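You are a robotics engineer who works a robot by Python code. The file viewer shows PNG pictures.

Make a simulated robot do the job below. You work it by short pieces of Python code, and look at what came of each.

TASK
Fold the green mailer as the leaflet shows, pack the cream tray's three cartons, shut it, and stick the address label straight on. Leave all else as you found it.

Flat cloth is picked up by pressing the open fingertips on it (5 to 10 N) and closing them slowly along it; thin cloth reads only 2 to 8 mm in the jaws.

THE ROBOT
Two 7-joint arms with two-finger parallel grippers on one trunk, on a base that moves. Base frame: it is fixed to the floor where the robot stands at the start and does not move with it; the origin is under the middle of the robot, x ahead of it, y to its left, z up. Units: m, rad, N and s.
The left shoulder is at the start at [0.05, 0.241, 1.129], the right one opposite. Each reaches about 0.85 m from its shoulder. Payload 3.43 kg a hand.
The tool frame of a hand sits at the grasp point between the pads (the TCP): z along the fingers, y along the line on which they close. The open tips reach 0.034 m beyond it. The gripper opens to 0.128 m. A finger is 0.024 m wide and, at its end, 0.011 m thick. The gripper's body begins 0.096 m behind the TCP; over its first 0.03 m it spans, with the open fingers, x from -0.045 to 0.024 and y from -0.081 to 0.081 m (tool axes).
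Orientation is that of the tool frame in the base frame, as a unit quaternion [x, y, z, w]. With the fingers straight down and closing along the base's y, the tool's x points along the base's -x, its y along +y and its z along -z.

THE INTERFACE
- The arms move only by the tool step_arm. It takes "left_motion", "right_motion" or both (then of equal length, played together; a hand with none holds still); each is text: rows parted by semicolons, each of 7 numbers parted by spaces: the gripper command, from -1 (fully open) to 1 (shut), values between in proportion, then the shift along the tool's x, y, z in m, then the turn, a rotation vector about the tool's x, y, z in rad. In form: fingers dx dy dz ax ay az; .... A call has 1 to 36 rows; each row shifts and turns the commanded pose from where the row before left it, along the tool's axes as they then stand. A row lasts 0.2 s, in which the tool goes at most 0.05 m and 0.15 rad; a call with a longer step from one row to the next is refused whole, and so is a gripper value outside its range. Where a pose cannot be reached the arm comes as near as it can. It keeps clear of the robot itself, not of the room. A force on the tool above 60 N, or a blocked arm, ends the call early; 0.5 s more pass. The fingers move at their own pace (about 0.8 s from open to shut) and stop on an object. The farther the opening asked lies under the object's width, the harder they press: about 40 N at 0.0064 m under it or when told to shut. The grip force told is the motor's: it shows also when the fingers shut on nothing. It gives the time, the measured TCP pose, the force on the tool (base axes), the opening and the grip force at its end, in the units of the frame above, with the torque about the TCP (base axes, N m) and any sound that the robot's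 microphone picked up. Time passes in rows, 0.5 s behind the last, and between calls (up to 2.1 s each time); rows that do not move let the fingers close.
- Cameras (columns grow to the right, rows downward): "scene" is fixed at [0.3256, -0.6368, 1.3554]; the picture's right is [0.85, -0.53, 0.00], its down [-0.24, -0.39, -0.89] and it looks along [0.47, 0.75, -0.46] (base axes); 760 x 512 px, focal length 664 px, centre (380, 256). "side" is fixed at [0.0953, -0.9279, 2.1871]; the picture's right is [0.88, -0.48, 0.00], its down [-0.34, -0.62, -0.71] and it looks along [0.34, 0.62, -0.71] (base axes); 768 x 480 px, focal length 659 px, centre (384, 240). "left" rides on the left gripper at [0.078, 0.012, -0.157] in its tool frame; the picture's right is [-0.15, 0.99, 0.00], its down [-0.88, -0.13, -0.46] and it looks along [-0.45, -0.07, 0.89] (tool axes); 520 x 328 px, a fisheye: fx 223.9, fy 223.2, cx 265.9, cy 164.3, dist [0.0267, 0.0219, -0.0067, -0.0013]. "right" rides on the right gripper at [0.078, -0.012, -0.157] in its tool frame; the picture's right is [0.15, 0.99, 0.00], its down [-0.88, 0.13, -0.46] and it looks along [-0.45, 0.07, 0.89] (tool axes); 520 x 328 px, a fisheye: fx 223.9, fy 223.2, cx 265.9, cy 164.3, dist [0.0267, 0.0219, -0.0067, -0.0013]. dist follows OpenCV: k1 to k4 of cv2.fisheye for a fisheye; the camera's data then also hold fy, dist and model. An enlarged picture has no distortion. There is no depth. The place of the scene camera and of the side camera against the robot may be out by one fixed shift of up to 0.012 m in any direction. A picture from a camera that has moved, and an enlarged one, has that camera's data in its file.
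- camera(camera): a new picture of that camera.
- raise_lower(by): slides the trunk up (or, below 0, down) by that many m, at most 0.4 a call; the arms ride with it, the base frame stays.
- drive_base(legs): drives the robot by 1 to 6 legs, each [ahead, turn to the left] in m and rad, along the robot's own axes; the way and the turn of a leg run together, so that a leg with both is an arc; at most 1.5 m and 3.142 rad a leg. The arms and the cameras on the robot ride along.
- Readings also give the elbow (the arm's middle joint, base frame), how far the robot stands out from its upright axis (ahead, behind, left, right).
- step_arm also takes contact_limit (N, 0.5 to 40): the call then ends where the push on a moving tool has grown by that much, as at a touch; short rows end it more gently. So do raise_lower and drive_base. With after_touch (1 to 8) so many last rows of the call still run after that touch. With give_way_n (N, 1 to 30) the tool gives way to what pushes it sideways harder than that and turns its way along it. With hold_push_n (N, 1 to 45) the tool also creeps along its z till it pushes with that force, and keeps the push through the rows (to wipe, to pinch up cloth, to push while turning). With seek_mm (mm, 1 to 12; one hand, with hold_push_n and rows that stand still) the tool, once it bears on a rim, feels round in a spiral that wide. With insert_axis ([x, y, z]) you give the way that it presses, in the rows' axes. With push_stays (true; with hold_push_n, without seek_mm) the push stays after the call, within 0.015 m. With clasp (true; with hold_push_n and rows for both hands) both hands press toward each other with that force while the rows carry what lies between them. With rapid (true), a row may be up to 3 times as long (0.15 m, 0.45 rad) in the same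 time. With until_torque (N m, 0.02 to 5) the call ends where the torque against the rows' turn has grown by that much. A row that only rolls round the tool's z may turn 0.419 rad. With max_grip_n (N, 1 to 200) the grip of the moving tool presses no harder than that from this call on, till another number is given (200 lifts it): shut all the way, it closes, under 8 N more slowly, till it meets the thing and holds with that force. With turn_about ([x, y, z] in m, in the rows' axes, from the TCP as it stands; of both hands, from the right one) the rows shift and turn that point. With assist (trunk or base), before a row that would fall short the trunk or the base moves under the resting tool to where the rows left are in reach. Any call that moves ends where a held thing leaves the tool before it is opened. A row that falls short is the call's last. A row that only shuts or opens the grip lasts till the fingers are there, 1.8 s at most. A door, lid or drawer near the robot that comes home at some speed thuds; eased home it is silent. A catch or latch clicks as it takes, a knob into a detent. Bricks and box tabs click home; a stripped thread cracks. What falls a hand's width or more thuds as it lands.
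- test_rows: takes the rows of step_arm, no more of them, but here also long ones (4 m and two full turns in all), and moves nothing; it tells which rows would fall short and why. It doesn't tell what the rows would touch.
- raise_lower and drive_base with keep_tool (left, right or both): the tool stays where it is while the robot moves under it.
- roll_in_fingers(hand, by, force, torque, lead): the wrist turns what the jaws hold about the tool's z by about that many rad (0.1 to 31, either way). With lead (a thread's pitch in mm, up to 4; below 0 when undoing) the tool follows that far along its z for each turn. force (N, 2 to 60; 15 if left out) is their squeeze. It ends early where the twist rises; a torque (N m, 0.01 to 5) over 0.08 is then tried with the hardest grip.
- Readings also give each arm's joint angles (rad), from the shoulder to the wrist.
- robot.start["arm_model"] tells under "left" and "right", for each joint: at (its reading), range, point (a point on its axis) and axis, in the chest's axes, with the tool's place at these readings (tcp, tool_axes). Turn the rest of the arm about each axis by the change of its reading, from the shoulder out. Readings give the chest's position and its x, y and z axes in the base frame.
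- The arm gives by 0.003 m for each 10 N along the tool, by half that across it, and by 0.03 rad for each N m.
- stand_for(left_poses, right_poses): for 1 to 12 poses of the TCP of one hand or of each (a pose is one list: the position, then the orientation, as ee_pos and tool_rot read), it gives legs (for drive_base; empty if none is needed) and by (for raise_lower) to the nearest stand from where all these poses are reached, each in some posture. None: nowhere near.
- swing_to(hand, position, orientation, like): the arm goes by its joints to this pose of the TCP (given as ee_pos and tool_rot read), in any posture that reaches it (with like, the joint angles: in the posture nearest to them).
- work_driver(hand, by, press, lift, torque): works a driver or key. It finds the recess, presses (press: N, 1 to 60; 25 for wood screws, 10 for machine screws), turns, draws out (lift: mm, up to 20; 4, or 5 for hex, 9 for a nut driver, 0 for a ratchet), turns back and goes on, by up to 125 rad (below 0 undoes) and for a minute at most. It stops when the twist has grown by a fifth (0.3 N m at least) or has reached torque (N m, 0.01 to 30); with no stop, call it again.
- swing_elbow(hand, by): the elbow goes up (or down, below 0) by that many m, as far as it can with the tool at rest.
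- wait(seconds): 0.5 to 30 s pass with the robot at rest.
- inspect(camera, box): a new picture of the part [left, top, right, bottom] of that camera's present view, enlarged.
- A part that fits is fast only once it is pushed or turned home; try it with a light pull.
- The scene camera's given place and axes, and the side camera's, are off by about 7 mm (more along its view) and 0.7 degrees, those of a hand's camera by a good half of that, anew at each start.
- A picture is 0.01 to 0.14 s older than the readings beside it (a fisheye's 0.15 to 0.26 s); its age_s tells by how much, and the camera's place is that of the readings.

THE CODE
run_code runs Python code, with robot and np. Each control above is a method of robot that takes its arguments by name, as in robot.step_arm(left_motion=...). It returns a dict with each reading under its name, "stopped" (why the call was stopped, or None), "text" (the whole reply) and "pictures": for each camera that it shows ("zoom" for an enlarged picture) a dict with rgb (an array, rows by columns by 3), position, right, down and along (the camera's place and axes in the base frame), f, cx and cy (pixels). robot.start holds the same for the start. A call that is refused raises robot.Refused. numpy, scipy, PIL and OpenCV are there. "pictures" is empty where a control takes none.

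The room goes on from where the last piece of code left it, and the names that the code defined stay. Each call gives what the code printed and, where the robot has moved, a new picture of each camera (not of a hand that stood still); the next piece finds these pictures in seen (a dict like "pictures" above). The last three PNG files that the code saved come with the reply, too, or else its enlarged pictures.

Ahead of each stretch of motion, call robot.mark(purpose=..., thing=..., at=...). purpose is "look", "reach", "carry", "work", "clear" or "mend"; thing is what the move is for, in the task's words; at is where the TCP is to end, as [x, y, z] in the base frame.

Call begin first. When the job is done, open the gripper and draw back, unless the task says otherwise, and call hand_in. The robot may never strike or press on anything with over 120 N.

Request:
begin()

```text
The code runs in /workdir/runs/start0.
time_s: 0.0
left_ee_pos: [0.4024, 0.2507, 1.0658]
left_tool_rot: [-0.001, 1.0, 0.0, 0.0]
left_force: [0.0, -0.2, -0.4]
left_wrist_torque: [0.01, 0.0, -0.02]
left_finger_gap: 0.1278
left_grasp_force: 0.0
left_joint angles: [1.768, 0.92, -1.244, 1.88, 1.852, -1.986, 1.04]
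left_elbow: [0.2502, 0.4776, 1.1727]
right_ee_pos: [0.2935, -0.078, 1.1952]
right_tool_rot: [0.0, 1.0, 0.0, 0.0]
right_force: [0.7, 0.3, 0.3]
right_wrist_torque: [-0.04, 0.0, -0.03]
right_finger_gap: 0.1281
right_grasp_force: 0.1
right_joint angles: [2.136, 0.403, -1.169, 1.752, -0.876, 2.011, -1.52]
right_elbow: [0.2917, -0.3481, 1.2926]
trunk travel left (down, up): [-0.3, 0.101]
robot x, y, heading: [0.0026, -0.0006, 0.0]
stands out: [0.449, 0.28, 0.545, 0.411]
chest position: [-0.0011, -0.0001, 1.1281]
chest axes: [[1.0, 0.0, 0.0], [0.0, 1.0, 0.0], [0.0, 0.0, 1.0]]
at 0 s; pictures: scene, right, left, side
```

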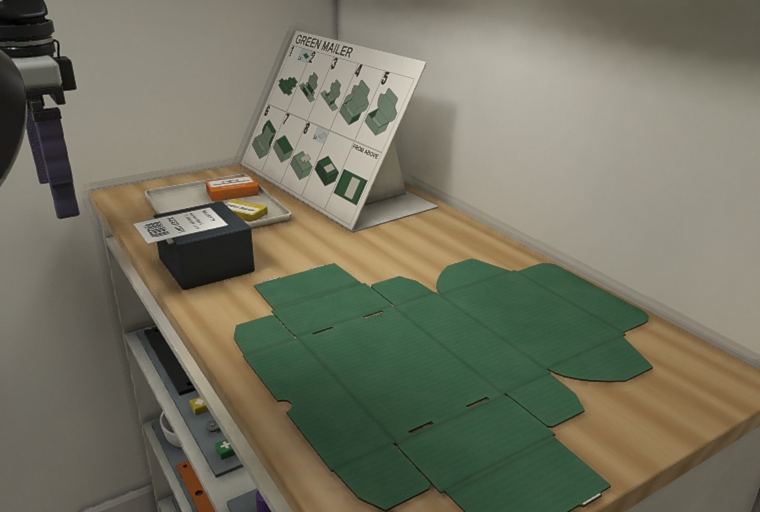

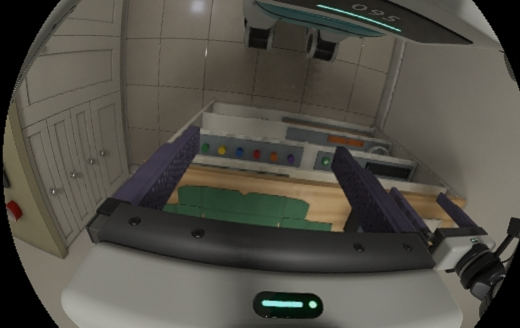

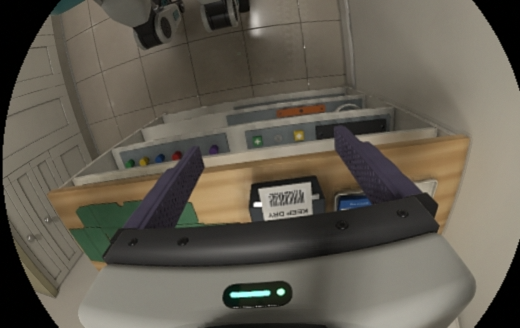

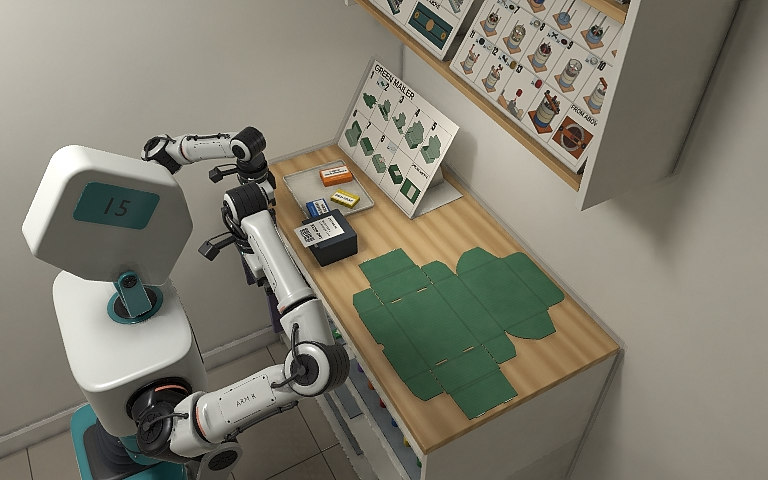

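```python
from PIL import Image
import json
print(robot.start.keys())
print(robot.start["text"])
def save(p,name):
    Image.fromarray(np.asarray(p['rgb']).astype(np.uint8)).save(name)
r=robot.inspect(camera="scene",box=[240,20,440,235])
z=r['pictures']['zoom']; print({k:v for k,v in z.items() if k!='rgb'}, z['rgb'].shape)
save(z,'a.png')
r=robot.inspect(camera="side",box=[330,50,470,225])
z=r['pictures']['zoom']; print({k:v for k,v in z.items() if k!='rgb'}, z['rgb'].shape)
save(z,'b.png')
print(robot.start['arm_model'])
```

```text
dict_keys(['stopped', 'text', 'time_s', 'left_ee_pos', 'left_tool_rot', 'left_force', 'left_wrist_torque', 'left_finger_gap', 'left_grasp_force', 'left_joint angles', 'left_elbow', 'right_ee_pos', 'right_tool_rot', 'right_force', 'right_wrist_torque', 'right_finger_gap', 'right_grasp_force', 'right_joint angles', 'right_elbow', 'trunk travel left (down, up)', 'robot x, y, heading', 'stands out', 'chest position', 'chest axes', 'pictures', 'arm_model'])
time_s: 0.0
left_ee_pos: [0.4024, 0.2507, 1.0658]
left_tool_rot: [-0.001, 1.0, 0.0, 0.0]
left_force: [0.0, -0.2, -0.4]
left_wrist_torque: [0.01, 0.0, -0.02]
left_finger_gap: 0.1278
left_grasp_force: 0.0
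left_joint angles: [1.768, 0.92, -1.244, 1.88, 1.852, -1.986, 1.04]
left_elbow: [0.2502, 0.4776, 1.1727]
right_ee_pos: [0.2935, -0.078, 1.1952]
right_tool_rot: [0.0, 1.0, 0.0, 0.0]
right_force: [0.7, 0.3, 0.3]
right_wrist_torque: [-0.04, 0.0, -0.03]
right_finger_gap: 0.1281
right_grasp_force: 0.1
right_joint angles: [2.136, 0.403, -1.169, 1.752, -0.876, 2.011, -1.52]
right_elbow: [0.2917, -0.3481, 1.2926]
trunk travel left (down, up): [-0.3, 0.101]
robot x, y, heading: [0.0026, -0.0006, 0.0]
stands out: [0.449, 0.28, 0.545, 0.411]
chest position: [-0.0011, -0.0001, 1.1281]
chest axes: [[1.0, 0.0, 0.0], [0.0, 1.0, 0.0], [0.0, 0.0, 1.0]]
{'position': array([ 0.3256, -0.6368,  1.3554]), 'right': array([ 0.8465, -0.5324,  0.    ]), 'down': array([-0.2428, -0.386 , -0.89  ]), 'along': array([ 0.4738,  0.7534, -0.456 ]), 'f': 1581.4, 'cx': 475.3, 'cy': 562.0, 'age_s': 0.023} (512, 760, 3)
{'position': array([ 0.0953, -0.9279,  2.1871]), 'right': array([ 0.8777, -0.4793,  0.    ]), 'down': array([-0.3382, -0.6193, -0.7086]), 'along': array([ 0.3396,  0.6219, -0.7056]), 'f': 1808.6, 'cx': 340.1, 'cy': 521.1, 'age_s': 0.024} (480, 768, 3)
{'left': {'at': [1.76854, 0.92014, -1.24425, 1.8792, 1.85232, -1.98688, 1.04039], 'range': [[-1.15192, 2.96706], [-0.40143, 2.56563], [-2.56563, 2.56563], [0.03491, 2.51327], [-2.86234, 2.86234], [-2.00713, 2.00713], [-3.00197, 3.00197]], 'point': [[0.05, 0.1768, 0.0], [0.05, 0.2412, 0.0], [0.1052, 0.3151, 0.0111], [0.2476, 0.4763, 0.0461], [0.3076, 0.4123, 0.0901], [0.4022, 0.2515, 0.1726], [0.4022, 0.2515, 0.1176]], 'axis': [[0.0, -1.0, 0.0], [-0.1965, 0.0, 0.9805], [-0.5939, -0.7957, -0.119], [0.4363, -0.1943, -0.8786], [-0.4637, 0.7882, -0.4046], [-0.862, -0.5069, 0.0003], [0.0001, 0.0005, 1.0]], 'slides': [False, False, False, False, False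, False, False], 'tcp': [0.4022, 0.2514, -0.0634], 'tool_axes': [[-1.0, -0.0013, 0.0001], [-0.0013, 1.0, -0.0005], [-0.0001, -0.0005, -1.0]]}, 'right': {'at': [2.13698, 0.4023, -1.17007, 1.75161, -0.87563, 2.00992, -1.52001], 'range': [[-1.15192, 2.96706], [-0.40143, 2.56563], [-2.56563, 2.56563], [0.03491, 2.51327], [-2.86234, 2.86234], [-2.00713, 2.00713], [-3.00197, 3.00197]], 'point': [[0.05, -0.1767, 0.0], [0.05, -0.2411, 0.0], [0.1222, -0.2776, 0.0459], [0.2927, -0.3456, 0.1634], [0.3038, -0.2635, 0.2159], [0.2944, -0.0791, 0.3026], [0.2944, -0.0791, 0.2476]], 'axis': [[0.0, -1.0, 0.0], [0.5363, 0.0, -0.844], [0.7766, -0.3916, 0.4935], [-0.6228, -0.3589, 0.6952], [-0.0461, 0.9039, 0.4253], [-0.9987, -0.0511, 0.0003], [-0.0004, 0.0002, -1.0]], 'slides': [False, False, False, False, False, False, False], 'tcp': [0.2944, -0.079, 0.0666], 'tool_axes': [[-1.0, -0.0004, 0.0004], [-0.0004, 1.0, 0.0002], [-0.0004, 0.0002, -1.0]]}}
at 0 s; pictures: a.png, b.png
```

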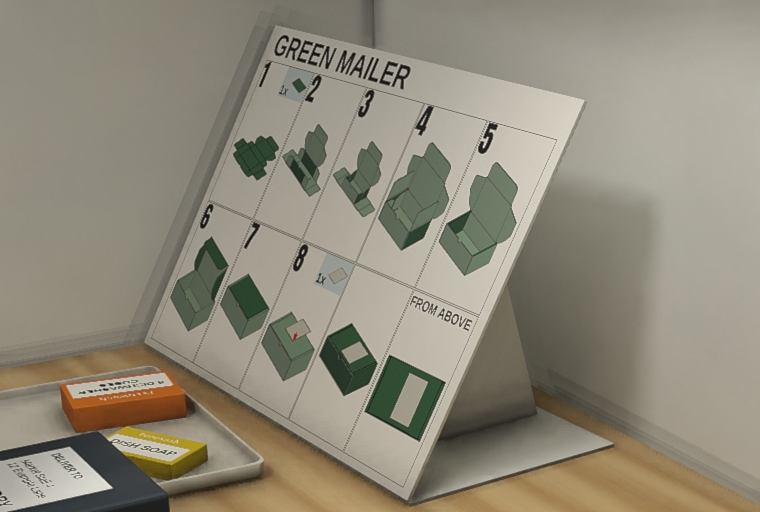

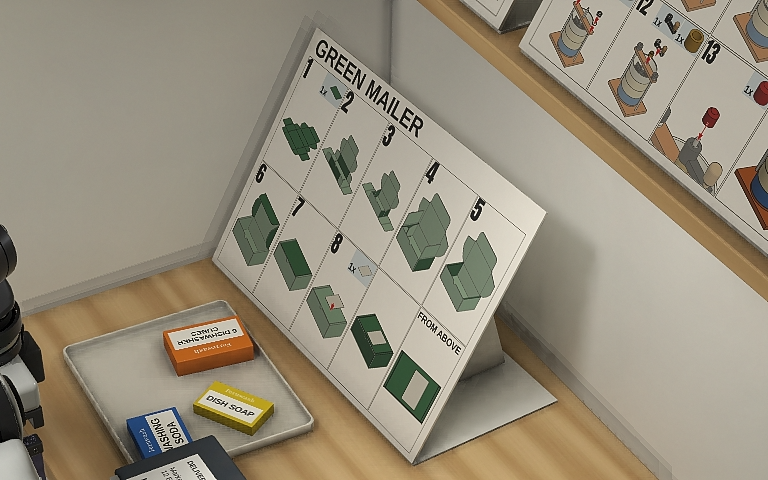

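```python
import cv2
def zoom(cam,box):
    r=robot.inspect(camera=cam,box=list(box))
    return r['pictures']['zoom']
def proj(p,X):
    X=np.atleast_2d(X)-p['position']
    x=X@p['right'];y=X@p['down'];z=X@p['along']
    return np.stack([p['cx']+p['f']*x/z,p['cy']+p['f']*y/z],-1)
def ray(p,uv):
    d=p['along']+p['right']*(uv[0]-p['cx'])/p['f']+p['down']*(uv[1]-p['cy'])/p['f']
    return d/np.linalg.norm(d)
def onz(p,uv,z):
    d=ray(p,uv);return p['position']+d*(z-p['position'][2])/d[2]
def tri(ps,uvs):
    A=np.zeros((3,3));b=np.zeros(3)
    for p,uv in zip(ps,uvs):
        d=ray(p,uv);M=np.eye(3)-np.outer(d,d);A+=M;b+=M@p['position']
    X=np.linalg.solve(A,b)
    res=[np.linalg.norm((np.eye(3)-np.outer(ray(p,uv),ray(p,uv)))@(X-p['position'])) for p,uv in zip(ps,uvs)]
    return X,res
S0=robot.start['pictures']['scene'];D0=robot.start['pictures']['side']
zs=zoom('scene',[240,20,440,235]); zd=zoom('side',[330,50,470,225])
c_s=[(276,26),(586,100),(410,503),(146,342)];c_d=[(317,28),(546,213),(412,463),(212,259)]
LC=[]
for a,b in zip(c_s,c_d):
    X,res=tri([zs,zd],[a,b]);print(X,res);LC.append(X)
LC=np.array(LC)
print(np.linalg.norm(LC[1]-LC[0]),np.linalg.norm(LC[3]-LC[0]))
def mosaic(cam,boxes,ref,corners,W,H):
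    # corners in ref picture
    out=np.zeros((H,W,3),np.float32);wt=np.zeros((H,W),np.float32)
    for b in boxes:
        z=zoom(cam,b)
        uv=[proj(z,ref['position']+ray(ref,c))[0] for c in corners]
        M=cv2.getPerspectiveTransform(np.float32(uv),np.float32([[0,0],[W,0],[W,H],[0,H]]))
        im=cv2.warpPerspective(z['rgb'].astype(np.float32),M,(W,H),flags=cv2.INTER_CUBIC)
        m=cv2.warpPerspective(np.ones(z['rgb'].shape[:2],np.float32),M,(W,H))
        m=cv2.erode((m>0.99).astype(np.float32),np.ones((7,7)))
        out+=im*m[...,None];wt+=m
    return np.clip(out/np.maximum(wt,1e-6)[...,None],0,255).astype(np.uint8)
boxes=[[x,y,x+120,y+81] for x in (235,315) for y in (20,70,120,160)]
im=mosaic('scene',boxes,zs,c_s,2000,1500)
Image.fromarray(im[:850]).save('a.png');Image.fromarray(im[750:]).save('b.png')
```

```text
[0.95756936 0.70347642 1.13791325] [np.float64(0.001076791546619198), np.float64(0.0010767915466190266)]
[0.98720655 0.27521755 1.14005674] [np.float64(0.002382408407016432), np.float64(0.0023824084070162496)]
[0.84126561 0.27511282 0.86744093] [np.float64(0.0013100813186482888), np.float64(0.0013100813186483285)]
[0.80724207 0.69794985 0.87238509] [np.float64(8.760894372449348e-05), np.float64(8.760894372466363e-05)]
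0.429288496583334 0.3051787078771665
at 0 s; pictures: a.png, b.png
```

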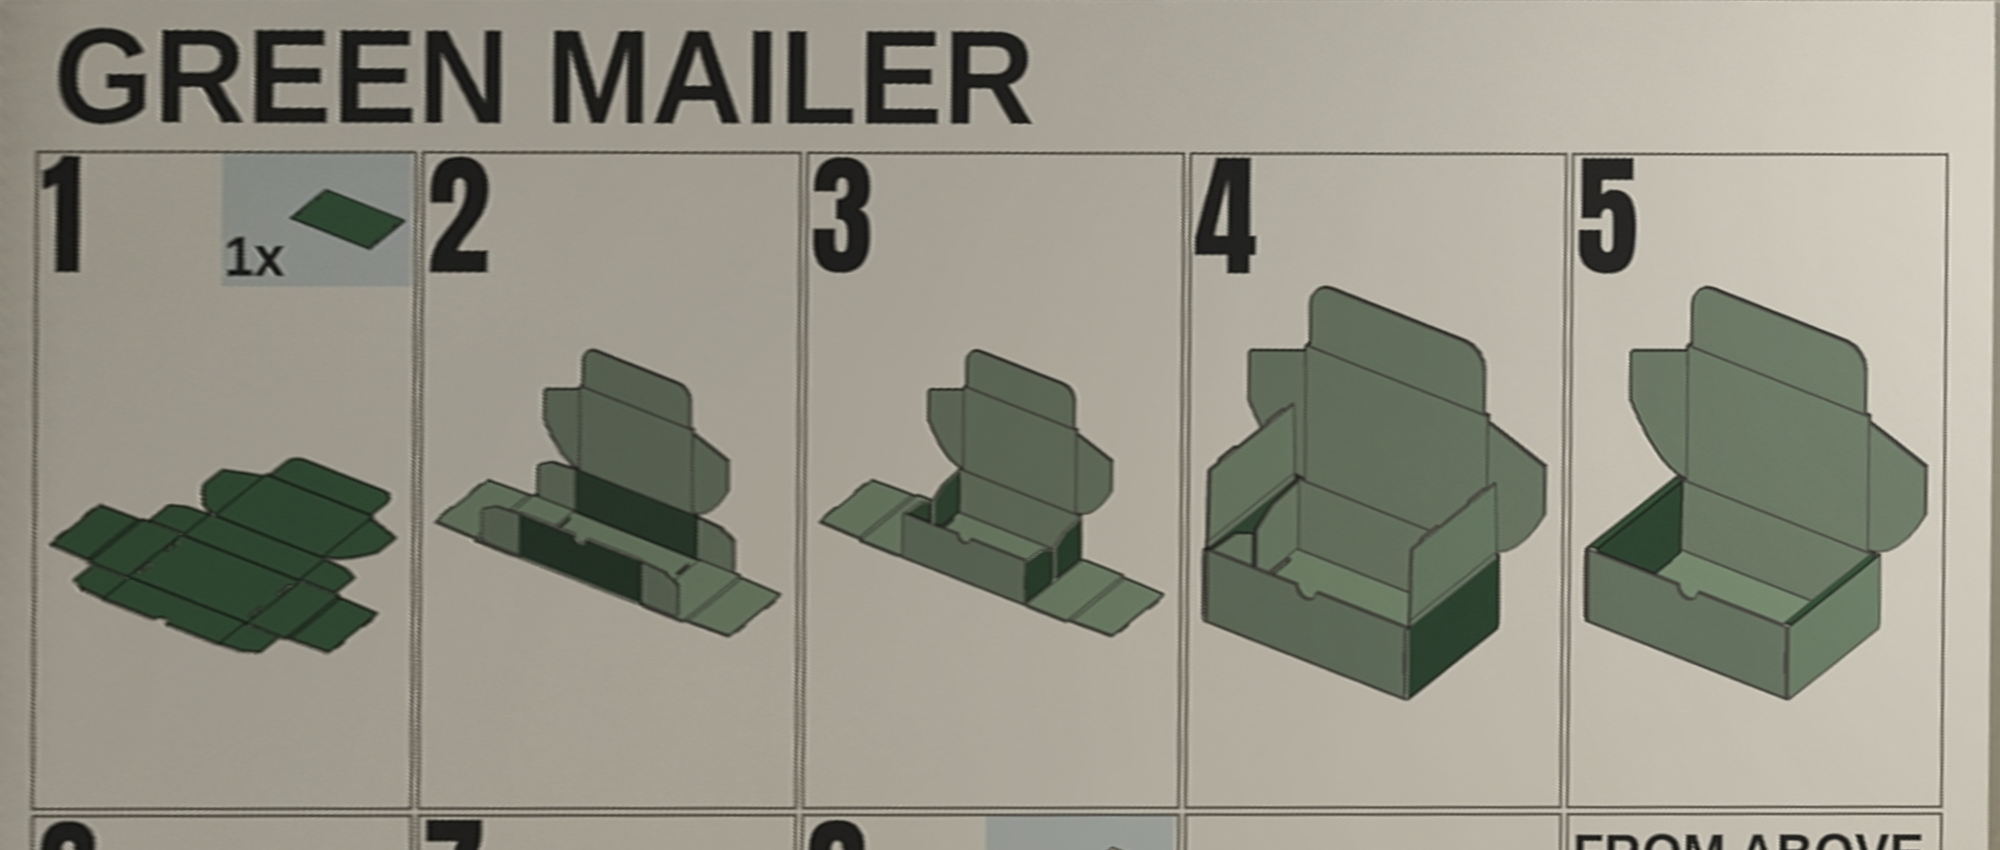

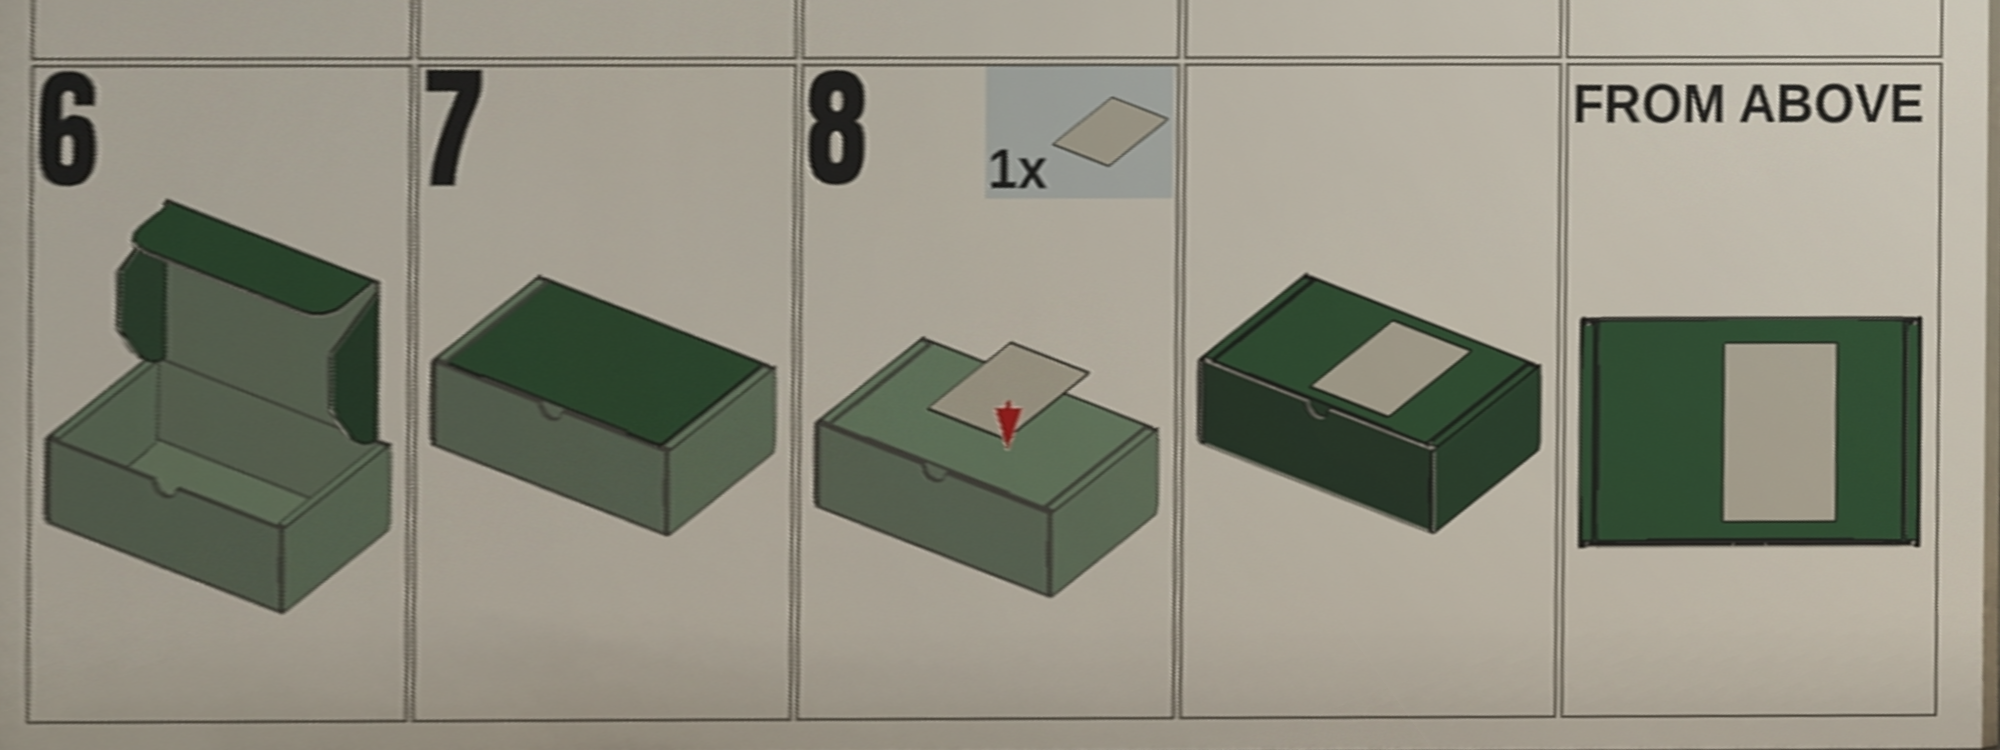

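```python
z1=zoom('scene',[220,240,680,512]); save(z1,'a.png')
z2=zoom('side',[335,235,585,425]); save(z2,'b.png')
z3=zoom('scene',[110,150,310,300]); save(z3,'c.png')
```

```text
at 0 s; pictures: a.png, b.png, c.png
```

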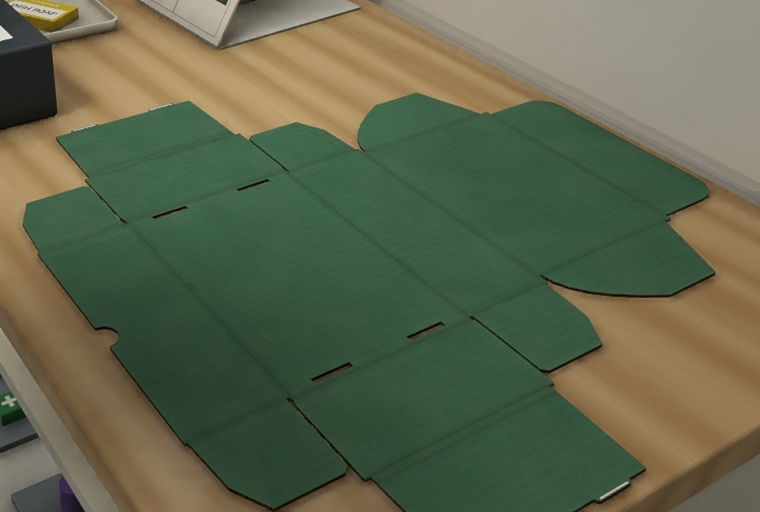

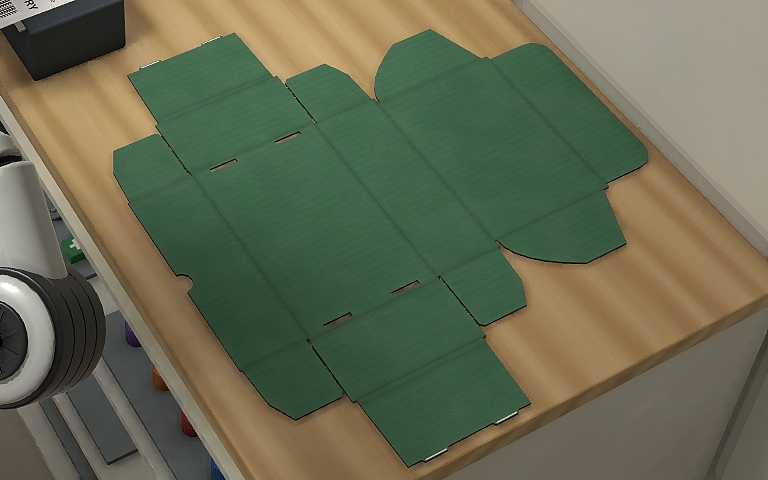

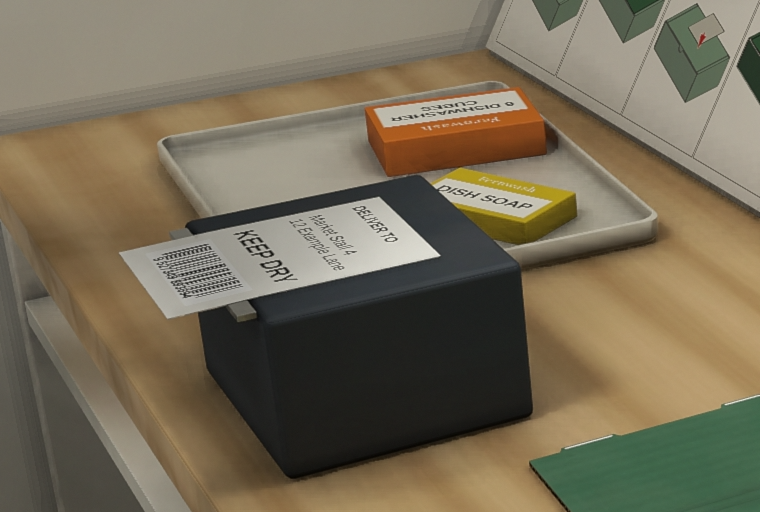

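```python
pairs={'slotRF0':((312,380),(324,326)),'slotRB1':((444,324),(420,284)),'slotLF0':((153,217),(211,171)),'slotLB1':((270,181),(301,133)),
'innerL_front':((57,137),(128,74)),'innerL_back':((190,101),(236,33)),'innerR_back':((645,468),(531,404)),'dustR tip':((715,272),(626,243)),'dustL':((417,93),(431,29)),'earFR':((274,508),(296,419)),'earFL':((25,203),(114,151)),'earBR':((602,345),(526,305))}
for k,(a,b) in pairs.items():
    X,res=tri([z1,z2],[a,b]);print(k,X.round(4),np.round(res[0],4))
def ortho(cam,boxes,x0,x1,y0,y1,zz,res=0.0005):
    # image: right=-y, up=+x
    W=int(round((y1-y0)/res));H=int(round((x1-x0)/res))
    Y,X=np.meshgrid(y1-np.arange(W)*res,x1-np.arange(H)*res)
    P=np.stack([X,Y,np.full_like(X,zz)],-1).reshape(-1,3)
    out=np.zeros((H,W,3),np.float32);wt=np.zeros((H,W),np.float32)
    for b in boxes:
        z=b if isinstance(b,dict) else zoom(cam,b)
        uv=proj(z,P).reshape(H,W,2).astype(np.float32)
        im=cv2.remap(z['rgb'].astype(np.float32),uv[...,0],uv[...,1],cv2.INTER_CUBIC)
        h,w=z['rgb'].shape[:2]
        m=((uv[...,0]>2)&(uv[...,0]<w-3)&(uv[...,1]>2)&(uv[...,1]<h-3)).astype(np.float32)
        out+=im*m[...,None];wt+=m
    return np.clip(out/np.maximum(wt,1e-6)[...,None],0,255).astype(np.uint8)
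def grid(im,x1,y1,res,step=0.05):
    im=im.copy();H,W=im.shape[:2]
    for x in np.arange(np.floor(x1/step)*step,x1-H*res,-step):
        v=int(round((x1-x)/res));cv2.line(im,(0,v),(12,v),(255,255,0),1);cv2.putText(im,'%.2f'%x,(14,v+4),0,0.4,(255,255,0),1)
        for y in np.arange(np.floor(y1/step)*step,y1-W*res,-step):
            u=int(round((y1-y)/res));cv2.drawMarker(im,(u,v),(255,255,0),cv2.MARKER_CROSS,5,1)
    for y in np.arange(np.floor(y1/step)*step,y1-W*res,-step):
        u=int(round((y1-y)/res));cv2.putText(im,'%.2f'%y,(u-15,12),0,0.4,(255,255,0),1)
    return im
```

```text
slotRF0 [ 0.6401 -0.1925  0.8663] 0.001
slotRB1 [ 0.7446 -0.1989  0.8712] 0.0012
slotLF0 [0.635  0.0196 0.8734] 0.0002
slotLB1 [0.7452 0.0228 0.8684] 0.0007
innerL_front [0.6229 0.183  0.8707] 0.0003
innerL_back [0.7567 0.1814 0.8701] 0.0001
innerR_back [ 0.7563 -0.3599  0.8742] 0.0023
dustR tip [ 0.9489 -0.2581  0.8728] 0.003
dustL [0.9521 0.0841 0.8676] 0.0013
earFR [ 0.5672 -0.2618  0.8593] 0.0006
earFL [0.558  0.0895 0.8752] 0.0013
earBR [ 0.8201 -0.2689  0.8704] 0.0028
at 0 s; pictures: none, as the robot has not moved
```

```python
bs=[[x,y,x+152,y+102] for x in (220,330,440,530) for y in (240,300,360,410)]
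bd=[[x,y,x+128,y+80] for x in (335,400,465) for y in (235,280,320,350)]
ZS=[zoom('scene',b) for b in bs];ZD=[zoom('side',b) for b in bd]
o1=ortho('scene',ZS,0.5,1.1,-0.42,0.24,0.870,0.0005)
o2=ortho('side',ZD,0.5,1.1,-0.42,0.24,0.870,0.0005)
def bright(im,g=1.5): return np.clip(im.astype(float)*g,0,255).astype(np.uint8)
Image.fromarray(grid(bright(o1),1.1,0.24,0.0005)).save('a.png')
Image.fromarray(grid(bright(o2,1.3),1.1,0.24,0.0005)).save('b.png')
o3=ortho('side',[[240,130,480,280],[300,230,640,470],D0],0.4,1.2,-0.5,0.85,0.867,0.001)
Image.fromarray(grid(o3,1.2,0.85,0.001,0.1)).save('c.png')
```

```text
at 0 s; pictures: a.png, b.png, c.png
```

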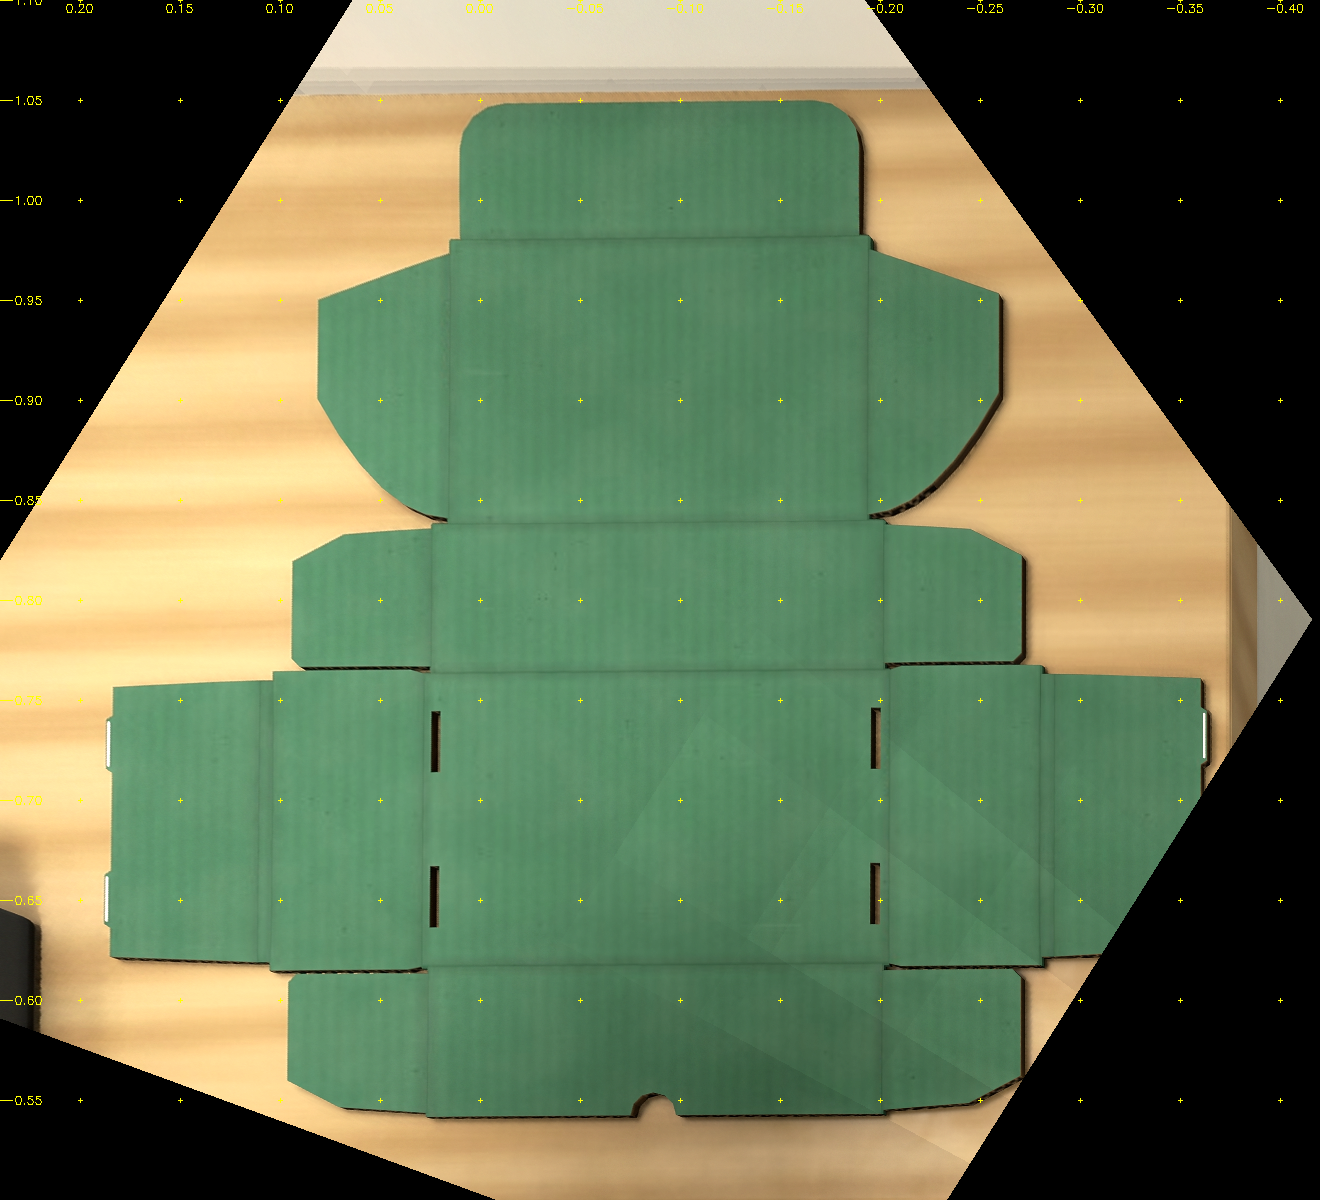

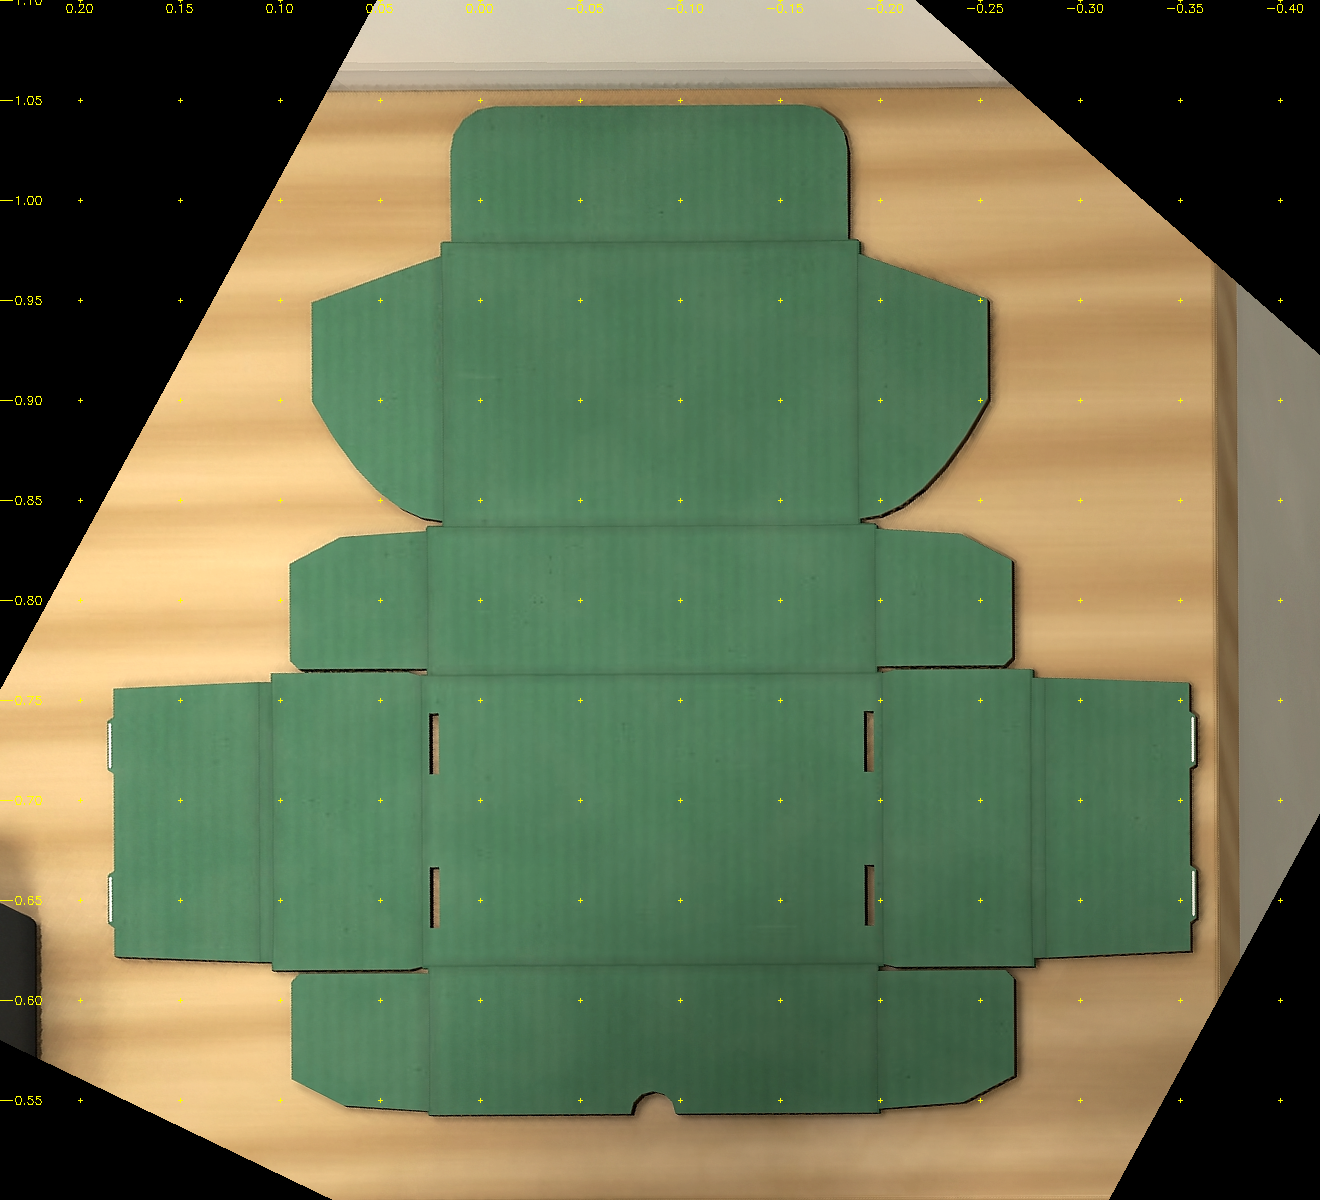

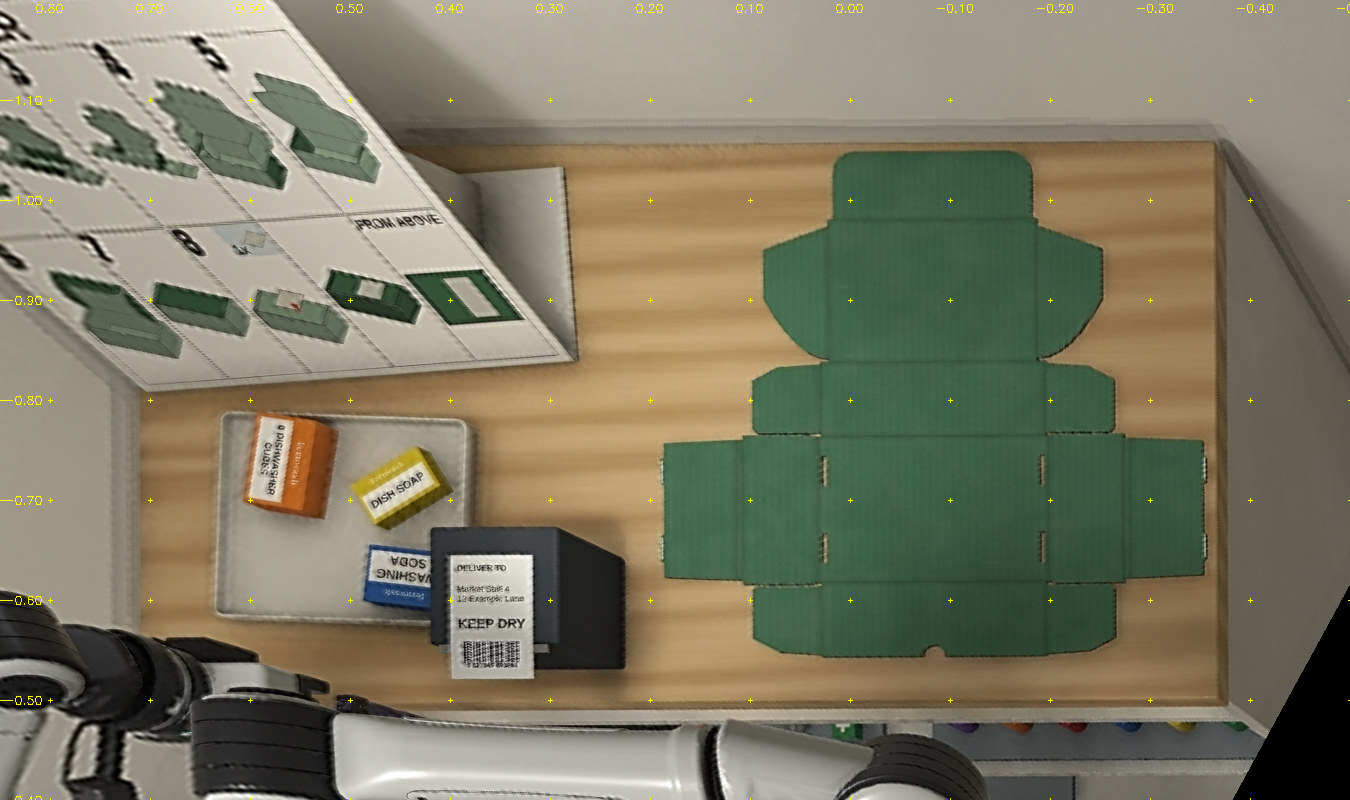

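```python
def onx(p,uv,x):
    d=ray(p,uv);return p['position']+d*(x-p['position'][0])/d[0]
def ony(p,uv,y):
    d=ray(p,uv);return p['position']+d*(y-p['position'][1])/d[1]
P=onx(D0,(672,172),1.06);print(P,onz(D0,(583,208),P[2]),onz(D0,(357,2),P[2]))
save(zoom('scene',[0,80,160,230]),'a.png')
save(zoom('scene',[530,320,657,405]),'b.png')
save(zoom('scene',[520,440,627,512]),'c.png')
```

```text
[ 1.06       -0.32141475  1.38189958] [ 0.84013642 -0.31932477  1.38189958] [0.85733963 0.62051091 1.38189958]
at 0 s; pictures: a.png, b.png, c.png
```

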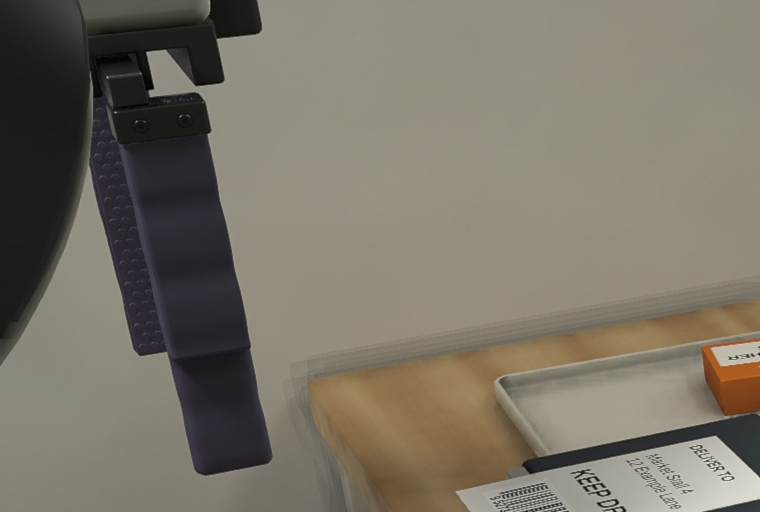

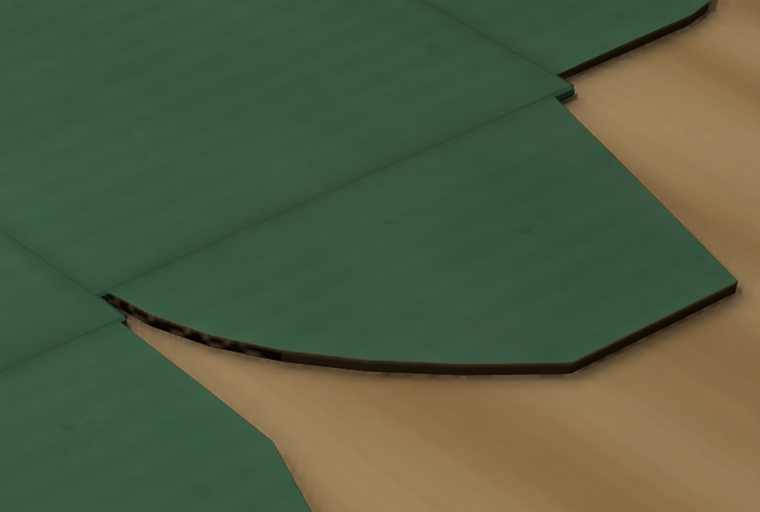

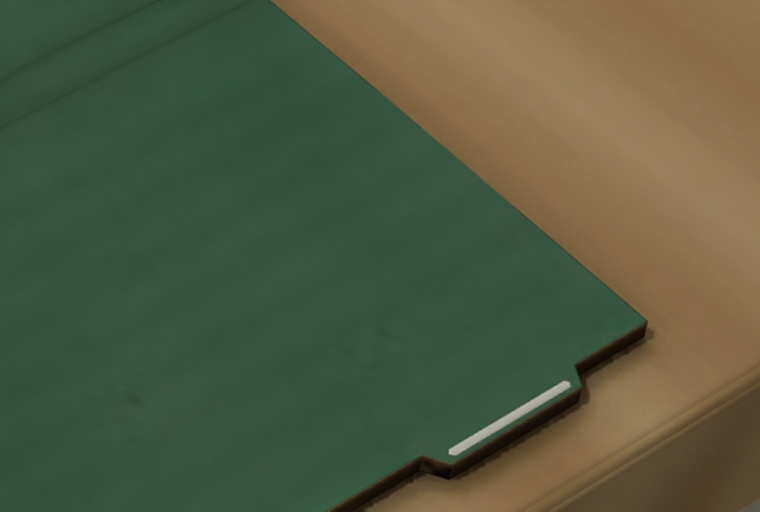

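```python
save(zoom('left',[100,110,260,240]),'a.png')
save(zoom('side',[130,120,370,360]),'b.png')
save(zoom('right',[170,0,400,150]),'c.png')
print({k:v for k,v in robot.start['pictures']['left'].items() if k!='rgb'})
```

```text
{'position': array([0.3227, 0.2642, 1.2225]), 'right': array([1.445e-01, 9.895e-01, 2.000e-04]), 'down': array([ 0.8809, -0.1288,  0.4553]), 'along': array([ 0.4506, -0.0656, -0.8903]), 'f': 223.9, 'cx': 265.9, 'cy': 164.3, 'fy': 223.2, 'dist': array([ 0.0267,  0.0219, -0.0067, -0.0013]), 'model': 'fisheye', 'age_s': 0.192}
at 0 s; pictures: a.png, b.png, c.png
```

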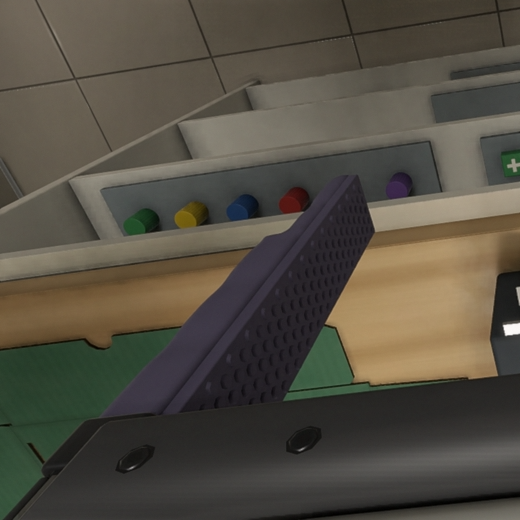

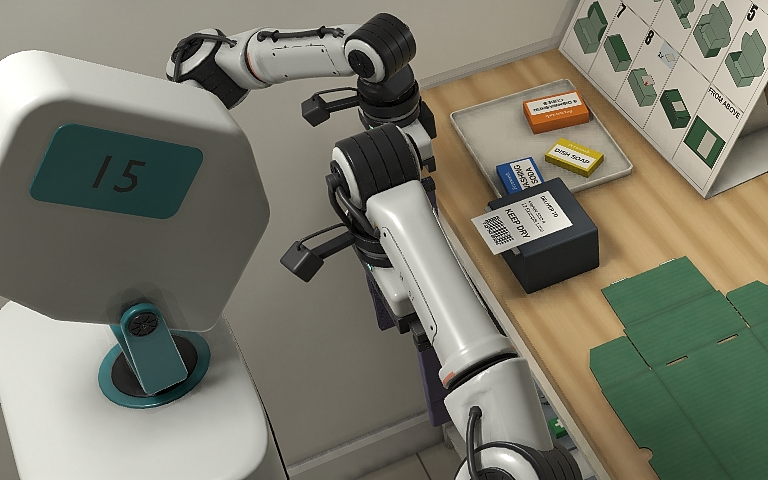

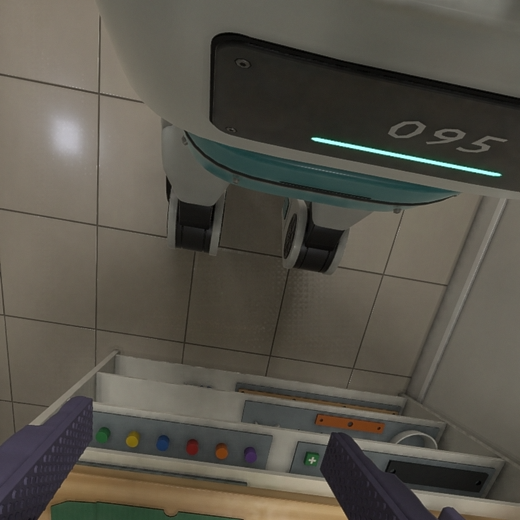

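```python
from scipy.spatial.transform import Rotation as Rot, Slerp
st=robot.start
def pose(r,h): return np.array(r[h+'_ee_pos'],float),Rot.from_quat(r[h+'_tool_rot']).as_matrix()
pL,RL=pose(st,'left')
zs_=[zoom('left',b) for b in ([150,130,230,210],[100,160,200,260],[320,110,400,190],[340,140,440,240])]
res=0.0002
ys=np.arange(-0.11,0.11,res);zz=np.arange(-0.11,0.045,res)
Y,Z=np.meshgrid(ys,zz)
P=(np.stack([np.full_like(Y,0.012),Y,Z],-1).reshape(-1,3))@RL.T+pL
out=np.zeros(Y.shape+(3,),np.float32);wt=np.zeros(Y.shape,np.float32)
for z in zs_:
    uv=proj(z,P).reshape(Y.shape+(2,)).astype(np.float32)
    im=cv2.remap(z['rgb'].astype(np.float32),uv[...,0],uv[...,1],cv2.INTER_CUBIC)
    h,w=z['rgb'].shape[:2]
    m=((uv[...,0]>2)&(uv[...,0]<w-3)&(uv[...,1]>2)&(uv[...,1]<h-3)).astype(np.float32)
    out+=im*m[...,None];wt+=m
im=bright(out/np.maximum(wt,1e-6)[...,None],2.2)
for y in np.arange(-0.1,0.101,0.01):
    for z in np.arange(-0.1,0.041,0.01):
        cv2.drawMarker(im,(int(round((y+0.11)/res)),int(round((z+0.11)/res))),(255,255,0),cv2.MARKER_CROSS,4,1)
    cv2.putText(im,'%d'%round(y*1000),(int((y+0.11)/res)-10,12),0,0.4,(255,255,0),1)
for z in np.arange(-0.1,0.041,0.01): cv2.putText(im,'%d'%round(z*1000),(2,int((z+0.11)/res)+4),0,0.4,(255,255,0),1)
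Image.fromarray(im).save('a.png')
```

```text
at 0 s; pictures: a.png
```

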